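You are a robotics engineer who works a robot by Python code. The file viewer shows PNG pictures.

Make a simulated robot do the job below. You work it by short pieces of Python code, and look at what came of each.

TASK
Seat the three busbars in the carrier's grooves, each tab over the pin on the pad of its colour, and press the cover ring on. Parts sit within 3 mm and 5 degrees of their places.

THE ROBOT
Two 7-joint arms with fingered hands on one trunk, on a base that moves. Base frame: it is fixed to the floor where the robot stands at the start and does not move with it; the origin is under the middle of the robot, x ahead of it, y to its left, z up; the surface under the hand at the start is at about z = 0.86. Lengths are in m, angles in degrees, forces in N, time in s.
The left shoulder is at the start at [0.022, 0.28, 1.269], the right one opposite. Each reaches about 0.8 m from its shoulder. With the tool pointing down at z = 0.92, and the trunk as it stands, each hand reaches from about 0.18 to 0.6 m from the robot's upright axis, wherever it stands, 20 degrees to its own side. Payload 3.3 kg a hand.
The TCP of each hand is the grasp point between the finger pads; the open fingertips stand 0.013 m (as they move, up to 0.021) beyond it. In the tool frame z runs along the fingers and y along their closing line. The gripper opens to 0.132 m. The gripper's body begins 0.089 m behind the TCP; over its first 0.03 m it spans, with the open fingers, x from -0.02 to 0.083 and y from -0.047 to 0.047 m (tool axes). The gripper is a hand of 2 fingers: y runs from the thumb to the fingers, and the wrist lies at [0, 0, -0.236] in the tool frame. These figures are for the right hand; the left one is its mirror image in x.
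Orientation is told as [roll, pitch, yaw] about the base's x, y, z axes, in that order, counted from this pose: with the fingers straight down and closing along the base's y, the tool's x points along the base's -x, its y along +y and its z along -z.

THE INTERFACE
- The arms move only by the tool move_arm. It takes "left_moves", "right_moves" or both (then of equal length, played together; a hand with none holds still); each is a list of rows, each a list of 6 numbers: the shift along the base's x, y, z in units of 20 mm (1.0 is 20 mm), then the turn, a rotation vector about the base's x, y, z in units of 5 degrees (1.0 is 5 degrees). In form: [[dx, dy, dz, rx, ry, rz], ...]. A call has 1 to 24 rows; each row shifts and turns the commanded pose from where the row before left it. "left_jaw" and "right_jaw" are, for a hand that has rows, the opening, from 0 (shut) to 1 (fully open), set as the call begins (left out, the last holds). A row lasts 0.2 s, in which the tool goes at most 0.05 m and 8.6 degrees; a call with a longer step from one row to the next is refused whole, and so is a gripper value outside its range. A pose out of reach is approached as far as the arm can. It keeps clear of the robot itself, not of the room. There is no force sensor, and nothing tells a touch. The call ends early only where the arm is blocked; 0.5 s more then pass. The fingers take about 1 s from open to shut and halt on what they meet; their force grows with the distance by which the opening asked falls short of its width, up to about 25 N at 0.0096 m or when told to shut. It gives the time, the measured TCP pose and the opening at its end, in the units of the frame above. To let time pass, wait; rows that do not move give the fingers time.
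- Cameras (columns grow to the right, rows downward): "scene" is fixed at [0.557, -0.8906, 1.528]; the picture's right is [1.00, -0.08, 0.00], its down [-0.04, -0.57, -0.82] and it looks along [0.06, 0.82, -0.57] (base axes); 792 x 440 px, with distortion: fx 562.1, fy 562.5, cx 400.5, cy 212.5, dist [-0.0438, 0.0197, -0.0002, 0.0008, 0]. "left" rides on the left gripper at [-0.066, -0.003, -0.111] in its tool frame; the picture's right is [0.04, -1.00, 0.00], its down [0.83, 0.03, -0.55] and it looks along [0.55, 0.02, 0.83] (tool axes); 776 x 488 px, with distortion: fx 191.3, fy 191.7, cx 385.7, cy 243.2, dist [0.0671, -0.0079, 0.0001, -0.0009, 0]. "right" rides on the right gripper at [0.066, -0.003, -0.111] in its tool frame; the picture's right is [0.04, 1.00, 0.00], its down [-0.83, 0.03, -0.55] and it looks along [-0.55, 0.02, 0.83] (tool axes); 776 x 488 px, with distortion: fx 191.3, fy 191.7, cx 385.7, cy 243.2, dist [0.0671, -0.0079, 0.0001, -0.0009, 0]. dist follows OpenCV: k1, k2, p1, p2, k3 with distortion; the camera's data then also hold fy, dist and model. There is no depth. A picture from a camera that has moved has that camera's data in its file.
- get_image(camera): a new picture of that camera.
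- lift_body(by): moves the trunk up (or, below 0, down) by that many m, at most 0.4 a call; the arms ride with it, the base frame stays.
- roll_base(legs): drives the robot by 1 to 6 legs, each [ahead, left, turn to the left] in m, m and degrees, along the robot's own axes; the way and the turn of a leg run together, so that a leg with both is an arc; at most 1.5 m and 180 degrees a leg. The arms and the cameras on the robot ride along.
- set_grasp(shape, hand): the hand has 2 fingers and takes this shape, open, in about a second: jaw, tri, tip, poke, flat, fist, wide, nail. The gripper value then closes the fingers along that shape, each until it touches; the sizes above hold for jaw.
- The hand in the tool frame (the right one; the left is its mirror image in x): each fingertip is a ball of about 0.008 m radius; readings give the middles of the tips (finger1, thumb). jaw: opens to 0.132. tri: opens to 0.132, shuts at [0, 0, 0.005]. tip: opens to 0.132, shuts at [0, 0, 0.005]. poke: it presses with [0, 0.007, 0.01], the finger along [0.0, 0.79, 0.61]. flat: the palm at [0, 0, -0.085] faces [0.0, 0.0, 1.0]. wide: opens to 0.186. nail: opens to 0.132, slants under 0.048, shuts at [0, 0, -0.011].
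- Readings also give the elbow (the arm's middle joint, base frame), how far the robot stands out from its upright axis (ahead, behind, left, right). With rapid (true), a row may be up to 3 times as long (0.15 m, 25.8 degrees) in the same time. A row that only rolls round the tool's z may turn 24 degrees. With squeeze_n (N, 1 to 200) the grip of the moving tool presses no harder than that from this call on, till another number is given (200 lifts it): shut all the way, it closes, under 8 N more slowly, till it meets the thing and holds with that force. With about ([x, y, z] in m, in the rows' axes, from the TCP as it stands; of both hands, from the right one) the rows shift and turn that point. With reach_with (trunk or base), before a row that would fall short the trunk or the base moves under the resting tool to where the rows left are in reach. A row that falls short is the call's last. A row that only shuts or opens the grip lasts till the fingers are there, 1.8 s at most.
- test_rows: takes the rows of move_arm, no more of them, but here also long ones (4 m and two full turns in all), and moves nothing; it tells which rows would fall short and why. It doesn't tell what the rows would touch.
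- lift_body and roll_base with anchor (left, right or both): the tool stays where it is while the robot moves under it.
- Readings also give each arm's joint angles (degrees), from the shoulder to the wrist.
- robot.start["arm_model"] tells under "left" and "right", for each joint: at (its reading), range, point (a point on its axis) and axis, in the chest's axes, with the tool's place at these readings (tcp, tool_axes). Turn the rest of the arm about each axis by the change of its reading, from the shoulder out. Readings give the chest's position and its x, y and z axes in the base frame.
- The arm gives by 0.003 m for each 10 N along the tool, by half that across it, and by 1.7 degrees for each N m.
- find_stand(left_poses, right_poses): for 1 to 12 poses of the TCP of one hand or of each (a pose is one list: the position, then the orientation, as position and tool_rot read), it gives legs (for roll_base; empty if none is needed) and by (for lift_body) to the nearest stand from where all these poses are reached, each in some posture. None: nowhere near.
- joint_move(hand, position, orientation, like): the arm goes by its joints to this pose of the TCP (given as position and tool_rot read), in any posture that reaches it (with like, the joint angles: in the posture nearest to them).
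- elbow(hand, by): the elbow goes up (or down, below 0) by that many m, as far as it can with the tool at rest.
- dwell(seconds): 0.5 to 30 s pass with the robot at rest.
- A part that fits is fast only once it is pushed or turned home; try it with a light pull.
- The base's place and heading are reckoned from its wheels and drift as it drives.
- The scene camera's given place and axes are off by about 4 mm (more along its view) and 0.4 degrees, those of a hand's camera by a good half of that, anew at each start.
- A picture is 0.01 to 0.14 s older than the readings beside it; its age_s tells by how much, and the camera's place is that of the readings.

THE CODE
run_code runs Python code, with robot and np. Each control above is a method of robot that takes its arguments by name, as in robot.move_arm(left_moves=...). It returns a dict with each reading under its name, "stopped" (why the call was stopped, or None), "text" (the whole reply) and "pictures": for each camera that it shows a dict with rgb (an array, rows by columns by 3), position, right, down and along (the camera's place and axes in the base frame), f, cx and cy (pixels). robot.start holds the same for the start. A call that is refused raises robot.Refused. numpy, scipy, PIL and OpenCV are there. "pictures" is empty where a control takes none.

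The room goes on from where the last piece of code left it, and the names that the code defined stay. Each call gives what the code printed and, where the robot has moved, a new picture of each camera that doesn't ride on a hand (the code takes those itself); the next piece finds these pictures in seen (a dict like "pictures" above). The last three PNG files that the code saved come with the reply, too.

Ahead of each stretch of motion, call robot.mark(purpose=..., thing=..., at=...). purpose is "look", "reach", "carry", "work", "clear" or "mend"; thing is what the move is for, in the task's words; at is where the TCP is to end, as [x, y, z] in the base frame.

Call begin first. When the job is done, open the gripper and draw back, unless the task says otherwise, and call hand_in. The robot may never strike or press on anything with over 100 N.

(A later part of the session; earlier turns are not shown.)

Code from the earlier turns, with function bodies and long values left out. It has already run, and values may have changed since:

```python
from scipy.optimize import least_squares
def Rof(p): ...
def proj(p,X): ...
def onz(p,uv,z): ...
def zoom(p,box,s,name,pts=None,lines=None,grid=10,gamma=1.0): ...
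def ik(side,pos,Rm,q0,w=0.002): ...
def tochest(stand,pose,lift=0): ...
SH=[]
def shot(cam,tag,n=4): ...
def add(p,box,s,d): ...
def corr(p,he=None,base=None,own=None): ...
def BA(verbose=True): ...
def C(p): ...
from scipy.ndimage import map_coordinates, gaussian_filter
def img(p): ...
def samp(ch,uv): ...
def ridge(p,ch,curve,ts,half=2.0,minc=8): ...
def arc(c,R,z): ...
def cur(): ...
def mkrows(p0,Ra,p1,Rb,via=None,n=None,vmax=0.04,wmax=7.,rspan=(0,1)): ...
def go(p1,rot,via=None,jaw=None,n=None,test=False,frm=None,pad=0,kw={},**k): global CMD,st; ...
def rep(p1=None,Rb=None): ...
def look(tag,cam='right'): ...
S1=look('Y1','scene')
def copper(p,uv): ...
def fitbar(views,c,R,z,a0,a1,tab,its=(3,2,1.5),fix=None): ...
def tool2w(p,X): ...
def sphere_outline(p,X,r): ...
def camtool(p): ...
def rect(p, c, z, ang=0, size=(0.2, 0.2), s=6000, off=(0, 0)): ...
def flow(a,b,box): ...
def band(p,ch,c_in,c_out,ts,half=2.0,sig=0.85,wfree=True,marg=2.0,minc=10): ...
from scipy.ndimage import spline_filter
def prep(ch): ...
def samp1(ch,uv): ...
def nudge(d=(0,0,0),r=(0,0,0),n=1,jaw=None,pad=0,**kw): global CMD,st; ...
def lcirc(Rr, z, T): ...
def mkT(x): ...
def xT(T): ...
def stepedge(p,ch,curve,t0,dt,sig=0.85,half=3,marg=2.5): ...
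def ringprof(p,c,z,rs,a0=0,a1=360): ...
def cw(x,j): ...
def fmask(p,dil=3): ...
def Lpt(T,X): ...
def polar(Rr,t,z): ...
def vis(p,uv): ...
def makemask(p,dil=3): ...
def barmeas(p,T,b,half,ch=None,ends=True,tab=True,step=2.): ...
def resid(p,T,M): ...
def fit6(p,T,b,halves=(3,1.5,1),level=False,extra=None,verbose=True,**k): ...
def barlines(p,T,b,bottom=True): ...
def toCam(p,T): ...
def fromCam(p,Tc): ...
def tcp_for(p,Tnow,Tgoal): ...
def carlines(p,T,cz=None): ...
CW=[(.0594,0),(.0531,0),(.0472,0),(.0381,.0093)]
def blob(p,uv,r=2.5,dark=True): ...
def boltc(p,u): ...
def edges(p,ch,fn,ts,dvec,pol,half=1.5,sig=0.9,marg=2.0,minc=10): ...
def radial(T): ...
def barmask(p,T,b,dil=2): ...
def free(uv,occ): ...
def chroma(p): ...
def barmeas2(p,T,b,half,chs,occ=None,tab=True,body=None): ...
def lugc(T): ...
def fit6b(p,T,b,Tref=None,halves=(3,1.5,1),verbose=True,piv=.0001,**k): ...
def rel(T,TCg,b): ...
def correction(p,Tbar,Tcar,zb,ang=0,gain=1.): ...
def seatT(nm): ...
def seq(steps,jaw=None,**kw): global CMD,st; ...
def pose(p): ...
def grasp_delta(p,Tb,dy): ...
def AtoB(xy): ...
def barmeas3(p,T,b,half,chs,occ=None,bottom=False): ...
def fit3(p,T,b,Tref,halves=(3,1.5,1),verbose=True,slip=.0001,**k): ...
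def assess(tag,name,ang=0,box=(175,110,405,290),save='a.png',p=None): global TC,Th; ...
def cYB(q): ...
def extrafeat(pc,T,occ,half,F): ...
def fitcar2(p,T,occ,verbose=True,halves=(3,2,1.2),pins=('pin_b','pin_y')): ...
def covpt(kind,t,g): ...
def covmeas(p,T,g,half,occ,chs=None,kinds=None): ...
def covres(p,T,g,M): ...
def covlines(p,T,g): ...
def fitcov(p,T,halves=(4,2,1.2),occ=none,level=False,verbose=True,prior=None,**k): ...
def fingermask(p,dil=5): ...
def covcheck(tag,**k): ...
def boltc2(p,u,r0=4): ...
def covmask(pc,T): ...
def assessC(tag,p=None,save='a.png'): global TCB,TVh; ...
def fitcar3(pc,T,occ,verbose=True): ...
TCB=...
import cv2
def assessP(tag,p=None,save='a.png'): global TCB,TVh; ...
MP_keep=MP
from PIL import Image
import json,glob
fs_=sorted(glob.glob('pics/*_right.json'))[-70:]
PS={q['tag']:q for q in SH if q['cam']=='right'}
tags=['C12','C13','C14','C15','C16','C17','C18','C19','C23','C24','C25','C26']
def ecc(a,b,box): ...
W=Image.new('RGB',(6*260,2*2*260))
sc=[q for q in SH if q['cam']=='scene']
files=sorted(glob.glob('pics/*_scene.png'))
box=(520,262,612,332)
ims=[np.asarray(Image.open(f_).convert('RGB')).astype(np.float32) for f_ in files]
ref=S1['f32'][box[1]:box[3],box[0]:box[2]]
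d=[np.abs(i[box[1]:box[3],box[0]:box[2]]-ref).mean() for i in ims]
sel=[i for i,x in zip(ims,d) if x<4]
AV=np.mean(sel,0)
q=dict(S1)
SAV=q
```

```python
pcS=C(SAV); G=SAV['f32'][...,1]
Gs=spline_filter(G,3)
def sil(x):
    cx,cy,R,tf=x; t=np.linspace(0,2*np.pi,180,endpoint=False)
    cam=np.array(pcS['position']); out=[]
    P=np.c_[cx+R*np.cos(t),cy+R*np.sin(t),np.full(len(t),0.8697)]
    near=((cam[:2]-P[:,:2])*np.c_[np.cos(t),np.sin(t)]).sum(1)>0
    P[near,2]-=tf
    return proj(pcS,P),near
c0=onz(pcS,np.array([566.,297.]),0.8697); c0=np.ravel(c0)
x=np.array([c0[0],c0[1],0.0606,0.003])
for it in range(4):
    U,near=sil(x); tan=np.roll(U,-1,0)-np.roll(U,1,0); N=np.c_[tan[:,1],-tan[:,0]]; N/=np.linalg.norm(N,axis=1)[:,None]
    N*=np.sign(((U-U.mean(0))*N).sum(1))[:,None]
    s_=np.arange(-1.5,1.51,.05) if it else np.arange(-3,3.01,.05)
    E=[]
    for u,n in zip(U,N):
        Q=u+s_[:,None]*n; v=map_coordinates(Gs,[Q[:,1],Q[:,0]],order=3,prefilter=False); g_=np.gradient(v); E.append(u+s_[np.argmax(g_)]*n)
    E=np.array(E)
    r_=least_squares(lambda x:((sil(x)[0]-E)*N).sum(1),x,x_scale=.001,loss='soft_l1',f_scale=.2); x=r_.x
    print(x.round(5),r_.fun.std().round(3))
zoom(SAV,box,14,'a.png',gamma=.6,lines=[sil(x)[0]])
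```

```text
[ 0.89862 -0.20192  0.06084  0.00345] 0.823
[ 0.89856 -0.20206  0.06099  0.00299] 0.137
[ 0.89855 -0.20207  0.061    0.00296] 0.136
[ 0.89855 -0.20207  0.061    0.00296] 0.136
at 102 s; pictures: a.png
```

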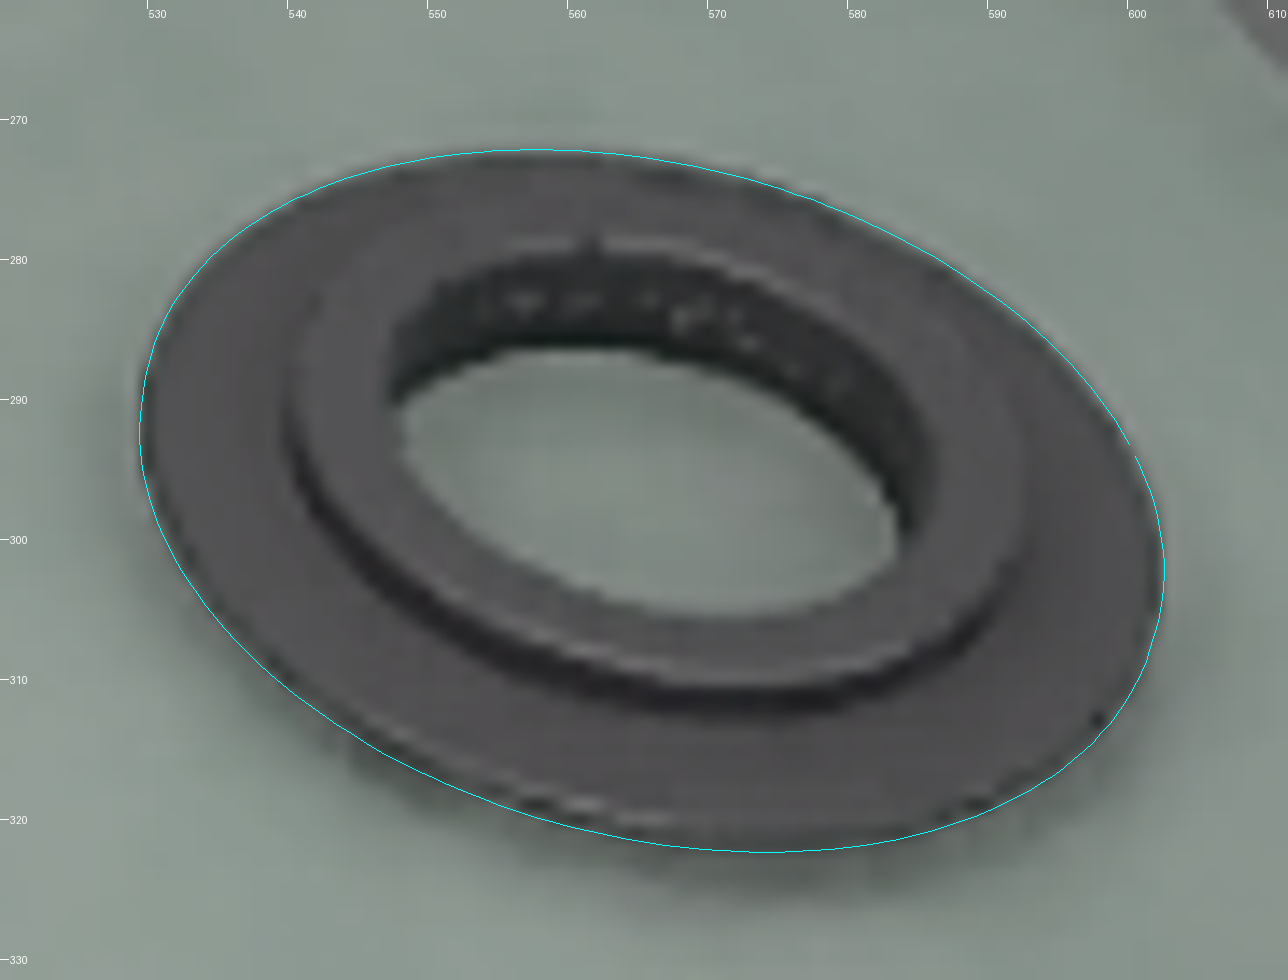

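```python
def carpose(q):
    pc=C(q); T0=TCB
    # start from the present carrier pose, mask cover and fingers
    Tcv=(TCB[0]+TCB[1][:,2]*0.013,TCB[1])
    occ=MP_keep|covmask(pc,Tcv)
    Tq=fitcar3(pc,T0,occ,False); return pc,fitcar3(pc,Tq,occ,False)
def rectc(q,z=0.0095,s=12000):
    pc,Tq=carpose(q)
    xs=np.arange(0.092,0.048,-1/s); ys=np.arange(-0.055,0.055,1/s)
    X,Y=np.meshgrid(xs,ys,indexing='ij'); P=np.c_[X.ravel(),Y.ravel(),np.full(X.size,z)]
    U=proj(pc,Lpt(Tq,P)).reshape(X.shape+(2,)).astype(np.float32)
    return cv2.remap(q['f32'],U[...,0],U[...,1],cv2.INTER_CUBIC)
RR={t_:rectc(PS[t_]) for t_ in ['C15','C19','C21','C22','C23','C26']}
Image.fromarray(np.vstack([(255*(RR[t_].clip(0,255)/255)**.8).astype(np.uint8) for t_ in ['C15','C19','C21']])).save('a.png')
Image.fromarray(np.vstack([(255*(RR[t_].clip(0,255)/255)**.8).astype(np.uint8) for t_ in ['C22','C23','C26']])).save('b.png')
```

```text
at 102 s; pictures: a.png, b.png
```

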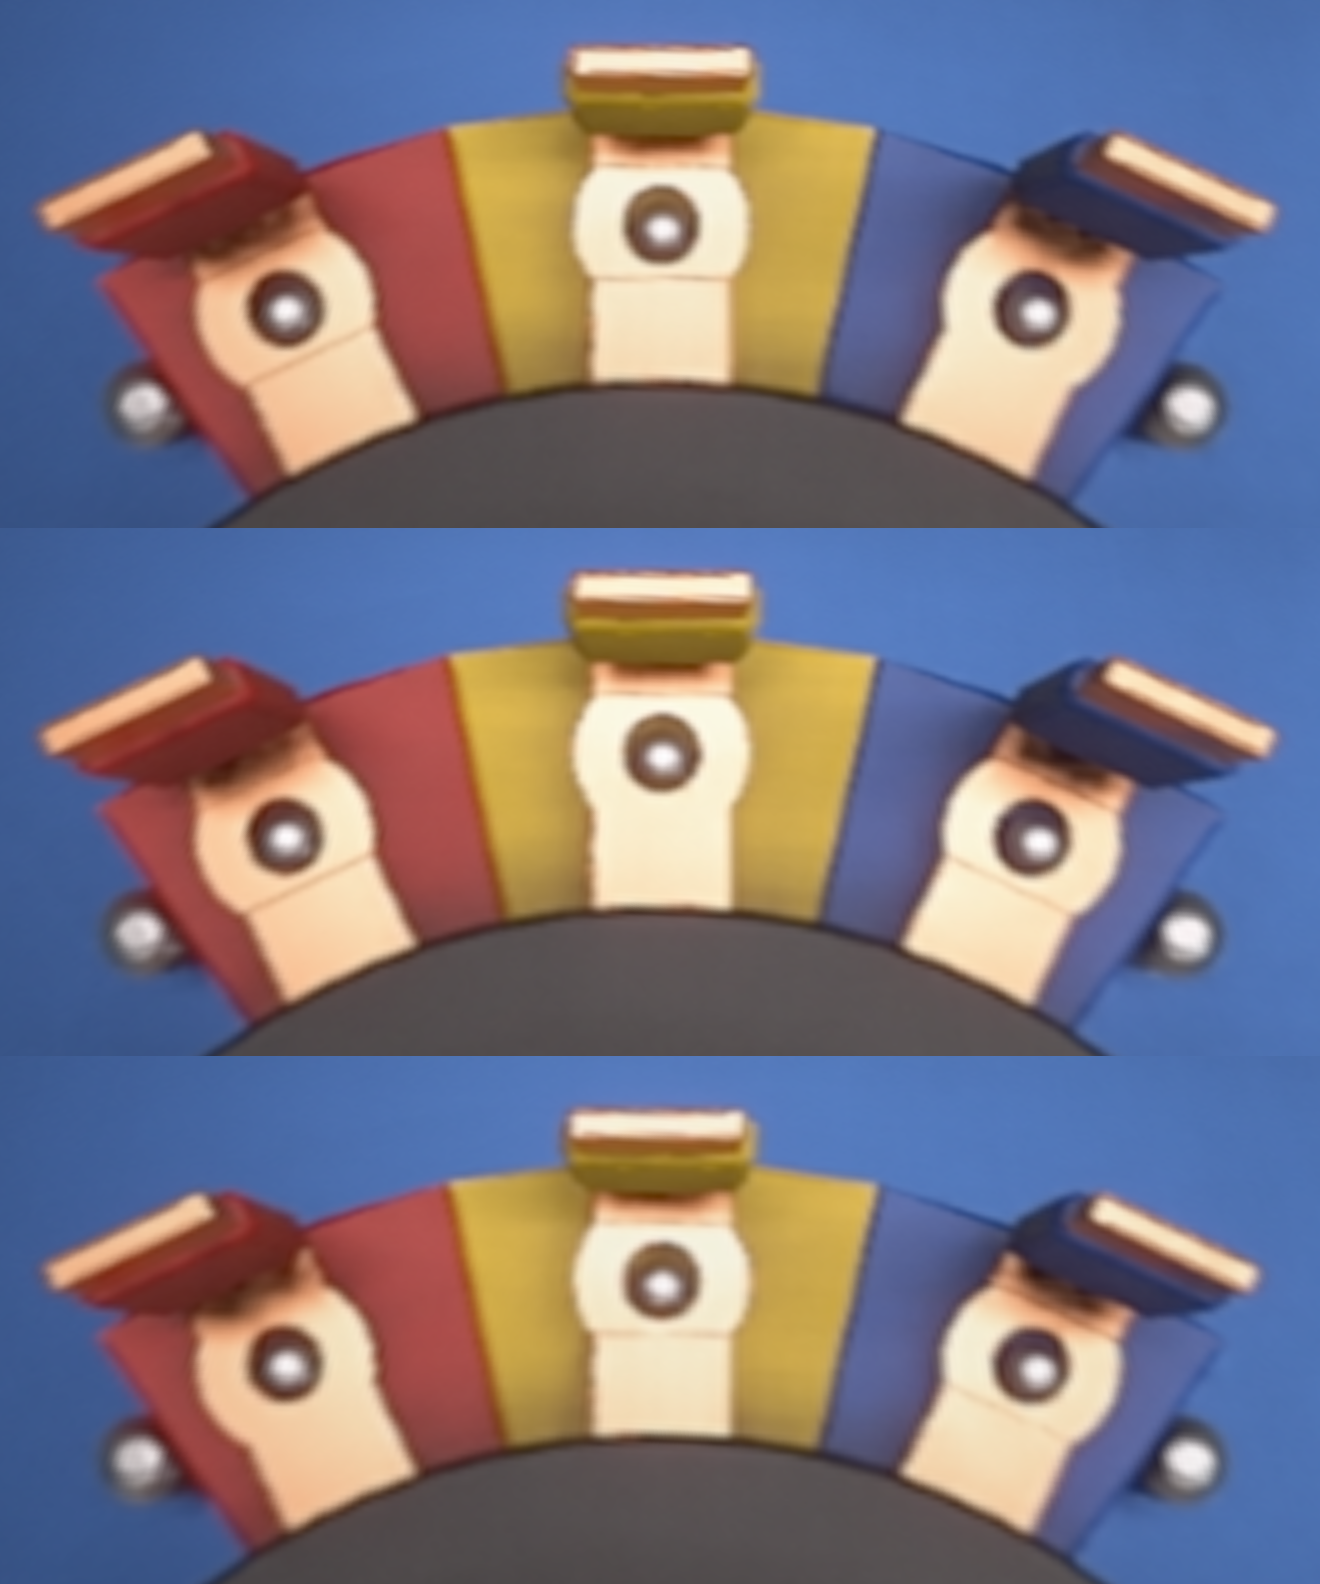

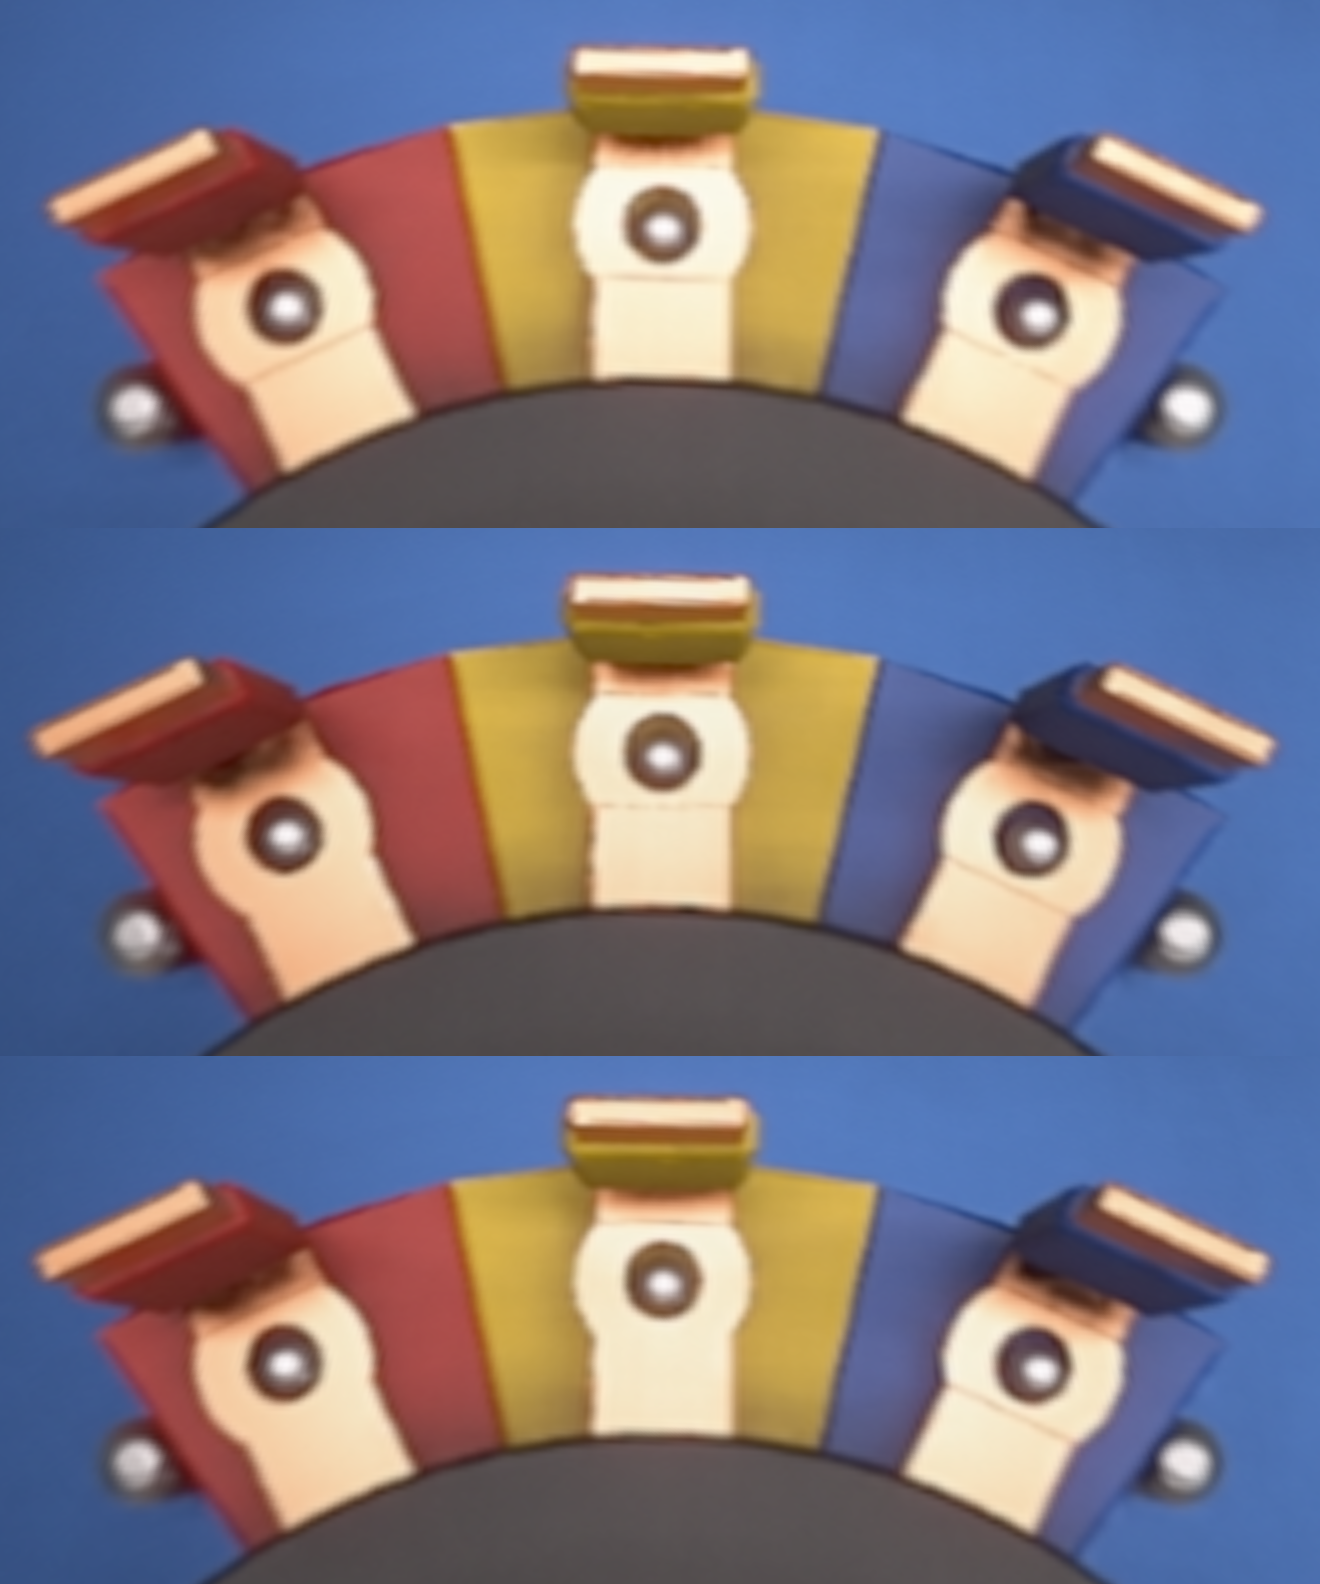

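```python
now=look('C26','scene')
fl=sorted(glob.glob('pics/*_scene.png')); print(fl[-14:])
def ld(n): return np.asarray(Image.open(f'pics/{n}_scene.png').convert('RGB')).astype(np.float32)
before=ld('421')   # after the press, hand open beside the rim
bx=(290,190,385,245)
def up(a): return Image.fromarray((255*(a.clip(0,255)/255)**.7).astype(np.uint8)).crop(bx).resize(((bx[2]-bx[0])*12,(bx[3]-bx[1])*12),Image.BICUBIC)
A_=up(before);B_2=up(now['f32'])
W=Image.new('RGB',(A_.width,A_.height*2)); W.paste(A_,(0,0)); W.paste(B_2,(0,A_.height)); W.save('a.png')
for c in (325,333,355,362,367):
    print(c,'before',before[214:242,c,0].round().astype(int).tolist()); print(c,'now   ',now['f32'][214:242,c,0].round().astype(int).tolist())
```

```text
['pics/383_scene.png', 'pics/389_scene.png', 'pics/395_scene.png', 'pics/402_scene.png', 'pics/408_scene.png', 'pics/414_scene.png', 'pics/415_scene.png', 'pics/421_scene.png', 'pics/432_scene.png', 'pics/438_scene.png', 'pics/439_scene.png', 'pics/440_scene.png', 'pics/441_scene.png', 'pics/442_scene.png']
325 before [41, 41, 43, 38, 15, 9, 17, 35, 37, 38, 38, 38, 43, 30, 51, 74, 66, 129, 156, 57, 56, 65, 41, 20, 21, 19, 20, 18]
325 now    [39, 40, 41, 34, 14, 8, 28, 34, 36, 37, 38, 38, 41, 22, 53, 56, 52, 106, 76, 51, 74, 80, 28, 19, 20, 20, 20, 20]
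333 before [17, 18, 23, 41, 38, 42, 29, 11, 12, 23, 34, 35, 37, 37, 44, 49, 69, 76, 68, 131, 131, 80, 80, 87, 41, 19, 19, 19]
333 now    [19, 18, 34, 38, 37, 43, 15, 10, 14, 33, 35, 36, 36, 40, 46, 50, 74, 61, 98, 172, 77, 65, 83, 63, 17, 18, 18, 19]
355 before [29, 27, 39, 45, 12, 10, 17, 21, 23, 22, 23, 21, 38, 33, 52, 49, 50, 102, 108, 110, 113, 115, 44, 10, 14, 14, 13, 14]
355 now    [28, 36, 48, 14, 14, 18, 22, 23, 22, 22, 24, 44, 36, 58, 58, 56, 101, 114, 100, 101, 107, 55, 9, 10, 15, 16, 16, 17]
362 before [20, 25, 28, 27, 28, 28, 29, 28, 28, 24, 41, 59, 101, 94, 129, 106, 88, 97, 86, 33, 15, 17, 16, 17, 17, 17, 20, 19]
362 now    [26, 27, 28, 29, 28, 28, 29, 30, 36, 25, 67, 61, 88, 108, 91, 89, 92, 100, 38, 11, 14, 16, 17, 17, 18, 19, 20, 21]
367 before [32, 31, 31, 31, 31, 35, 37, 44, 58, 87, 100, 109, 85, 82, 79, 57, 24, 14, 17, 16, 15, 18, 17, 18, 18, 20, 20, 20]
367 now    [31, 31, 30, 29, 29, 39, 64, 66, 55, 88, 107, 86, 82, 87, 64, 24, 12, 14, 16, 16, 16, 19, 18, 18, 20, 19, 20, 21]
at 102 s; pictures: a.png
```

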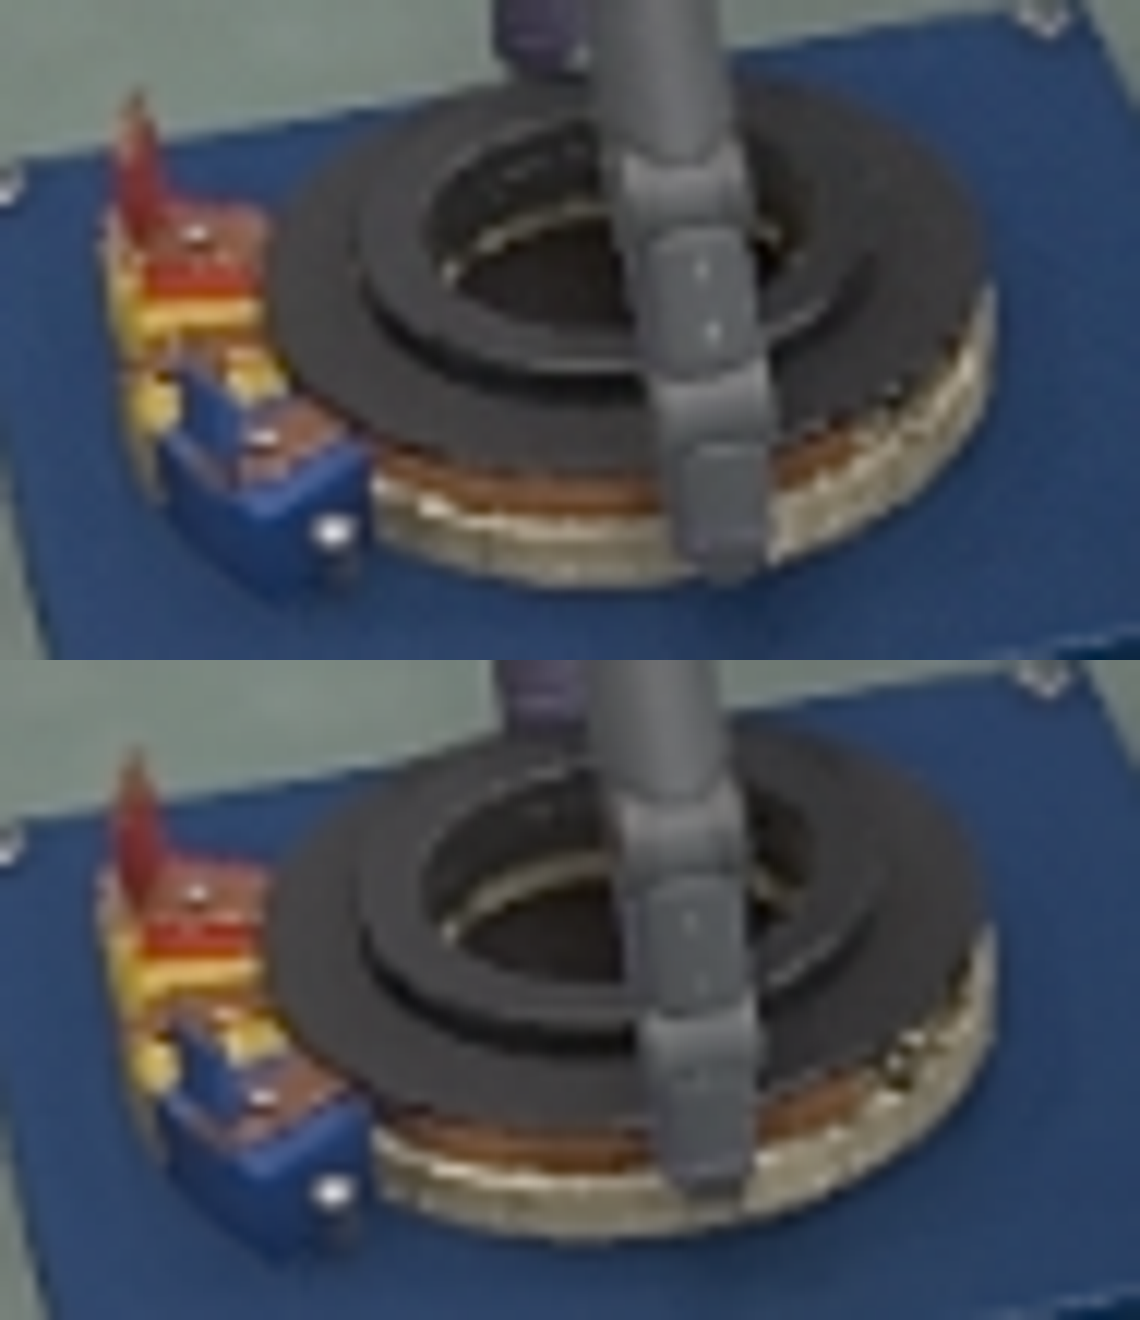

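```python
robot.mark(purpose='carry', thing='carrier with cover ring (back down on its plate)', at=[0.5165,0.0505,0.895])
seq([(0,0,-0.002),(0,0,-0.0015),(0,0,-0.001)])
p,T,Tc,spw=assessP('C27')
rows=[[0,0,0,0,0,0],[0,0,0,0,0,0],[0,0,0.4,0,0,0],[0,0,0.9,0,0,0],[0,0,1.3,0,0,0],[0,0,1.3,0,0,0],[0,0,0.9,0,0,0],[0,0,0.4,0,0,0]]
print(robot.test_rows(right_moves=rows)['text'])
```

```text
t 103.2 stopped None pos [0.5166, 0.0508, 0.8972] rot [0.5, -0.5, 11.3] w 0.1172 tips [[0.0005, 0.0651, 0.0064], [-0.0005, -0.0668, 0.0046]] q [91.9, 23.1, -116.0, 124.9, -68.1, -14.1, 141.8] base [0.2009, -0.0604, 54.4] chest [0.205, -0.0547, 1.2867]
cover [0.5164 0.0504 0.8927] [-0.03  0.24] sd [0.04 0.03 0.06 0.08 0.12] {'fl': (69, 0.02, 0.18), 'itf': (41, -0.19, 0.3)}
TCP rel [ 0.78  1.18 -2.5 ] normal in tool [-0.81  0.48]
car [0.5167 0.05   0.8799] [  -0.27    0.35 -168.45] {'bolt_fl': [0.26, 0.02], 'bolt_fr': [-0.02, -0.27], 'pin_b': [0.87, -0.79], 'pin_r': [0.38, 0.17], 'pin_y': [0.67, -0.02], 'post_b': [-0.35, 0.14], 'post_r': [-0.32, 0.02], 'px-': (20, 0.22), 'py+': (16, 0.11), 'py-': (17, -0.45), 'yb': (12, 0.26), 'yr': (12, -0.15)}
spigot offset world mm [-0.3   0.37  0.  ] flange top over walls 12.85 tilt [ 0.36 -0.53 -0.  ]
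every row is in reach
right fingertips at the last pose, as now bent (base frame): [[0.503, 0.115, 0.994], [0.529, -0.015, 0.994]]
at 103 s; pictures: scene, a.png
```

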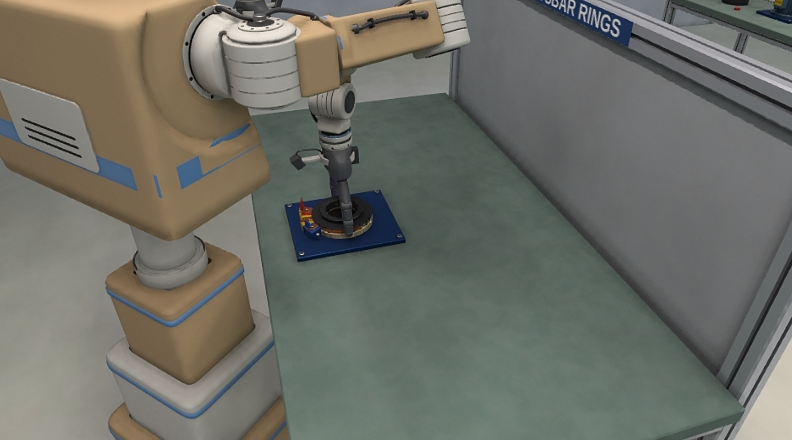

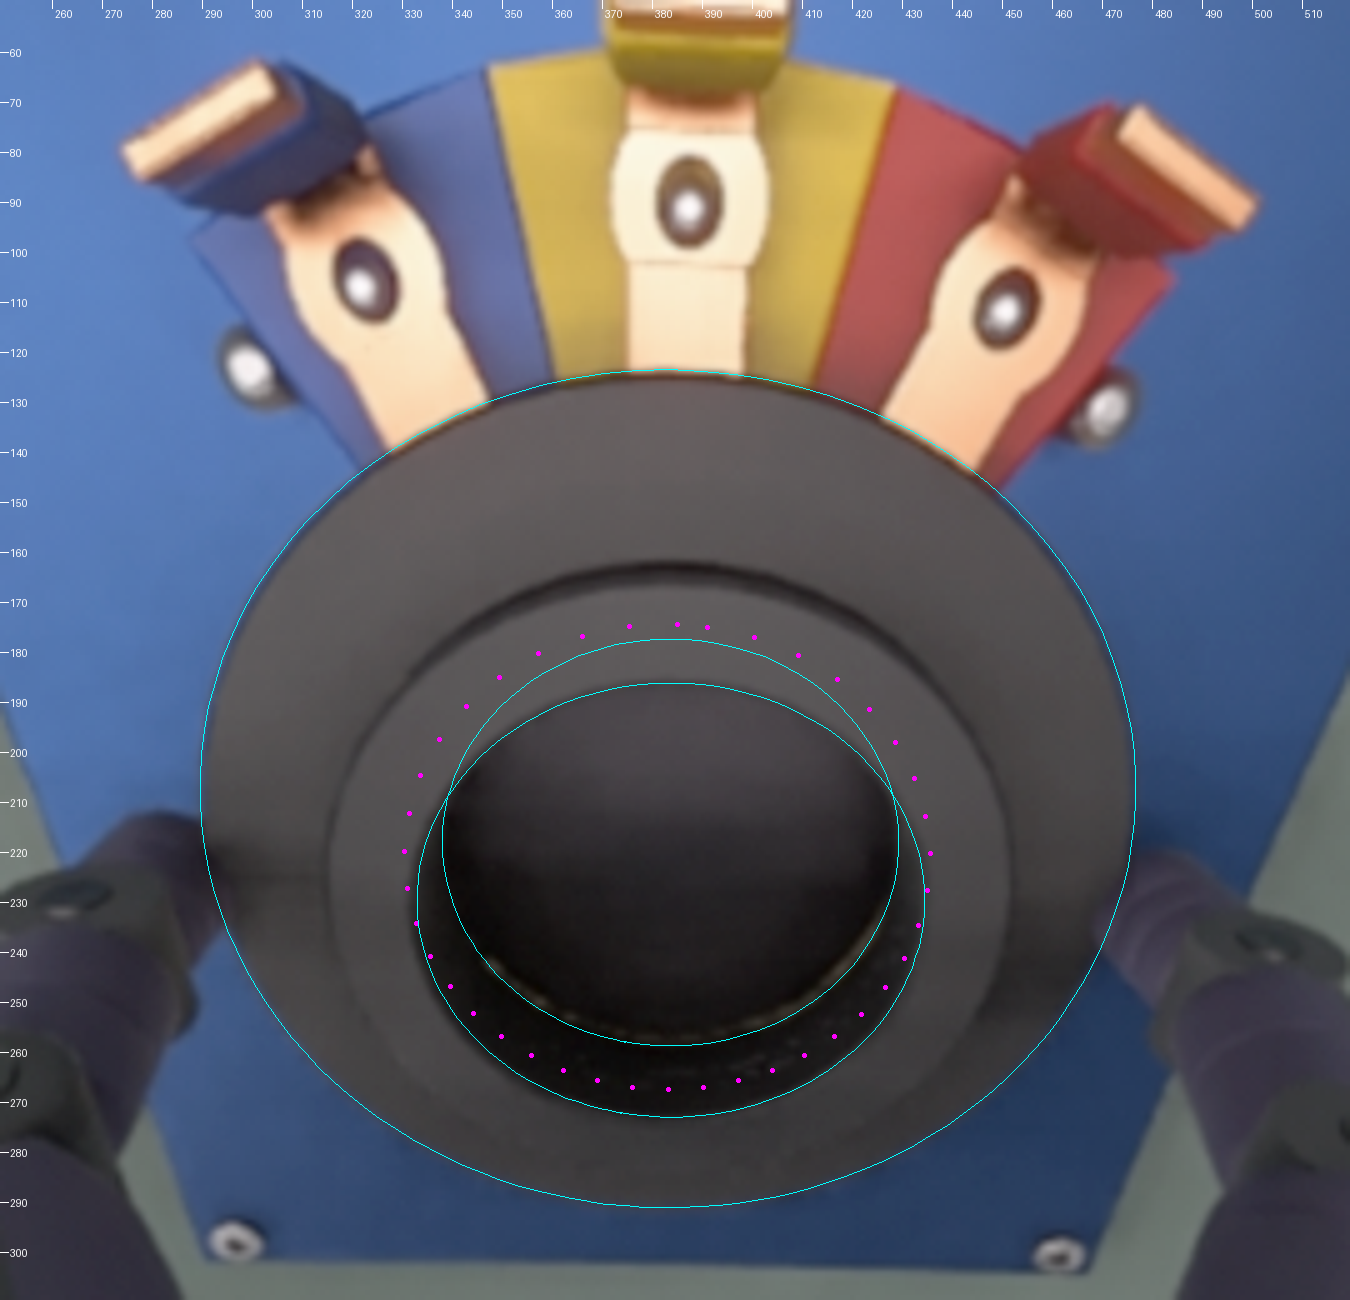

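```python
robot.mark(purpose='clear', thing='cover ring', at=[0.5166,0.0508,1.0])
seq([(0,0,0),(0,0,0),(0,0,0),(0,0,0.008),(0,0,0.018),(0,0,0.026),(0,0,0.026),(0,0,0.018),(0,0,0.008)], jaw=1.0)
pF=look('F1'); sF=look('F1','scene')
zoom(pF,(290,50,480,250),6,'a.png',gamma=.7)
zoom(sF,(280,180,410,265),10,'b.png',gamma=.7)
after=sF['f32']
for c in (325,333,362,367):
    print(c,'before',before[214:242,c,0].round().astype(int).tolist()); print(c,'after ',after[214:242,c,0].round().astype(int).tolist())
```

```text
t 106.0 stopped None pos [0.5168, 0.0511, 0.9994] rot [0.7, -0.5, 11.4] w 0.132 tips [[0.0009, 0.0739, 0.0057], [-0.0007, -0.0746, 0.0056]] q [111.3, 25.2, -110.2, 135.4, -69.2, 4.5, 150.6] base [0.2009, -0.0604, 54.4] chest [0.2049, -0.0549, 1.2862]
325 before [41, 41, 43, 38, 15, 9, 17, 35, 37, 38, 38, 38, 43, 30, 51, 74, 66, 129, 156, 57, 56, 65, 41, 20, 21, 19, 20, 18]
325 after  [44, 44, 45, 35, 14, 9, 22, 39, 40, 40, 40, 39, 43, 37, 50, 71, 64, 130, 158, 58, 56, 64, 44, 22, 22, 21, 21, 20]
333 before [17, 18, 23, 41, 38, 42, 29, 11, 12, 23, 34, 35, 37, 37, 44, 49, 69, 76, 68, 131, 131, 80, 80, 87, 41, 19, 19, 19]
333 after  [20, 20, 25, 45, 43, 46, 40, 15, 14, 26, 40, 40, 40, 40, 46, 51, 74, 80, 72, 140, 141, 86, 87, 101, 50, 19, 18, 19]
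362 before [20, 25, 28, 27, 28, 28, 29, 28, 28, 24, 41, 59, 101, 94, 129, 106, 88, 97, 86, 33, 15, 17, 16, 17, 17, 17, 20, 19]
362 after  [20, 23, 25, 24, 26, 26, 26, 26, 27, 36, 33, 34, 101, 112, 128, 89, 88, 88, 106, 57, 12, 14, 14, 16, 15, 17, 17, 19]
367 before [32, 31, 31, 31, 31, 35, 37, 44, 58, 87, 100, 109, 85, 82, 79, 57, 24, 14, 17, 16, 15, 18, 17, 18, 18, 20, 20, 20]
367 after  [32, 30, 31, 30, 30, 33, 30, 50, 56, 78, 119, 124, 82, 78, 83, 64, 26, 14, 17, 18, 16, 16, 17, 17, 19, 19, 18, 20]
at 106 s; pictures: scene, a.png, b.png
```

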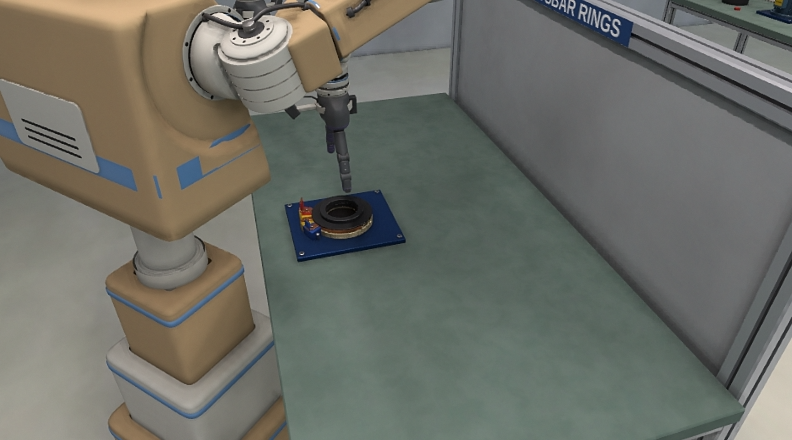

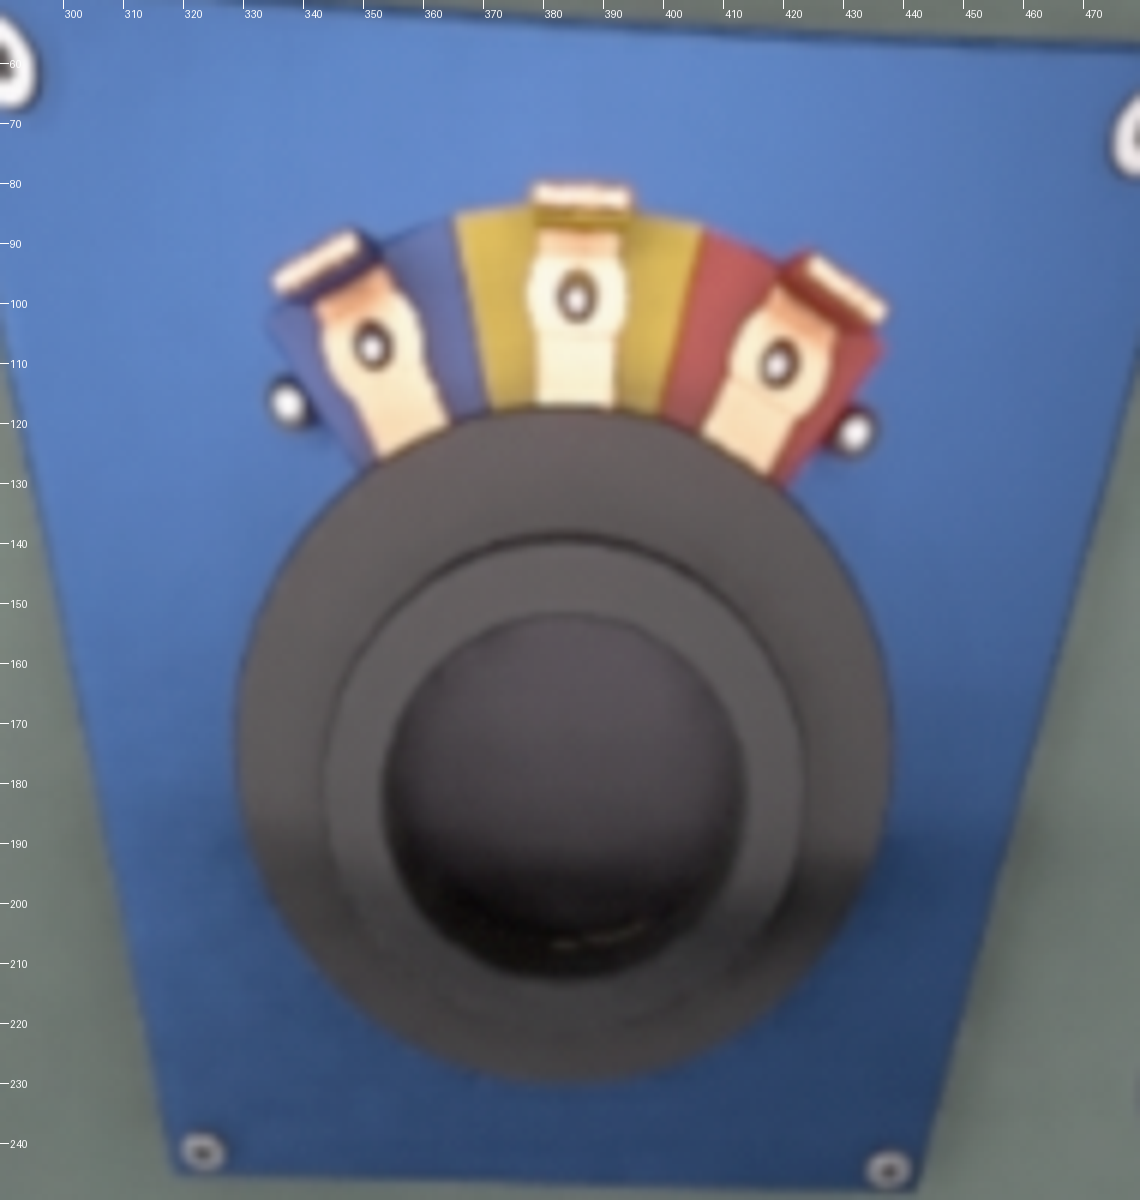

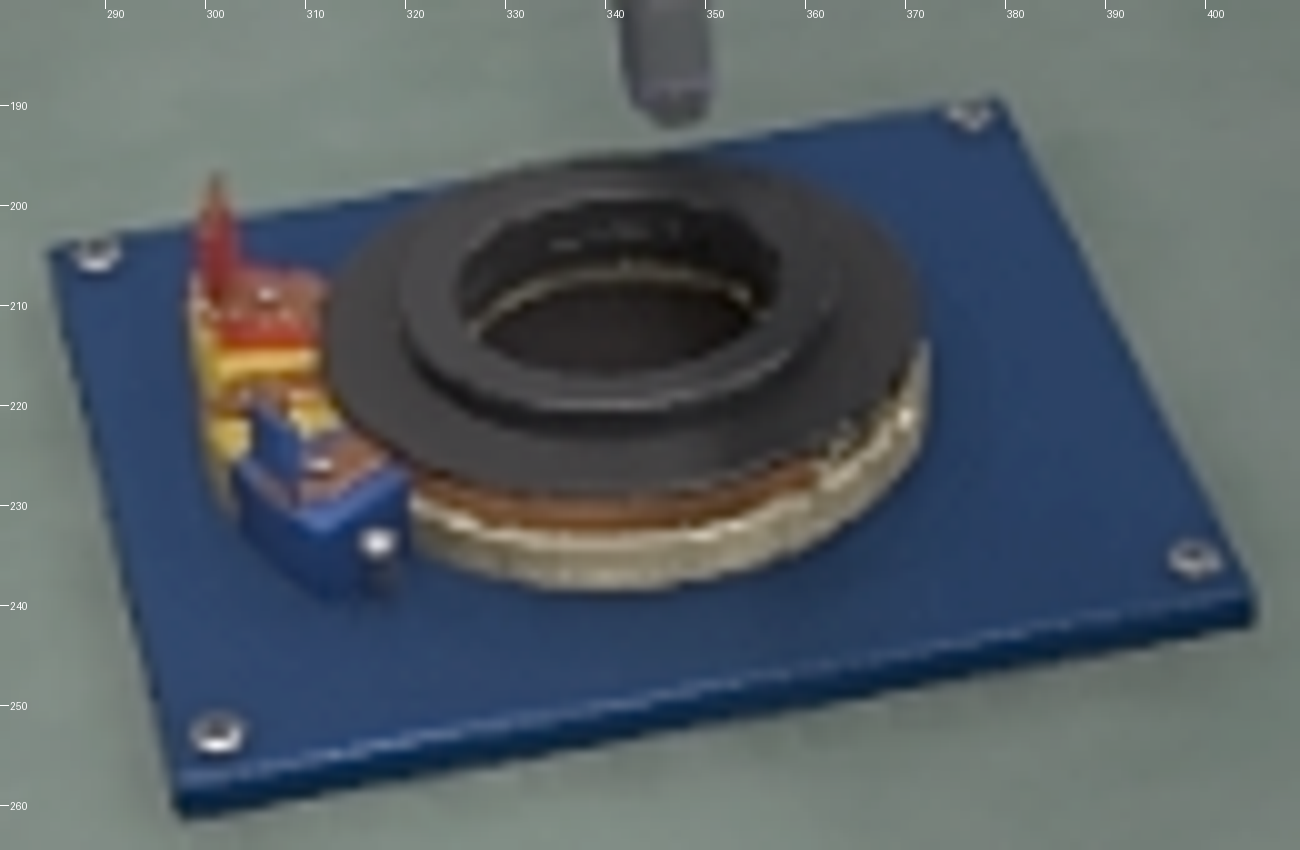

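Request:
hand_in()

```text
Handed in.
```

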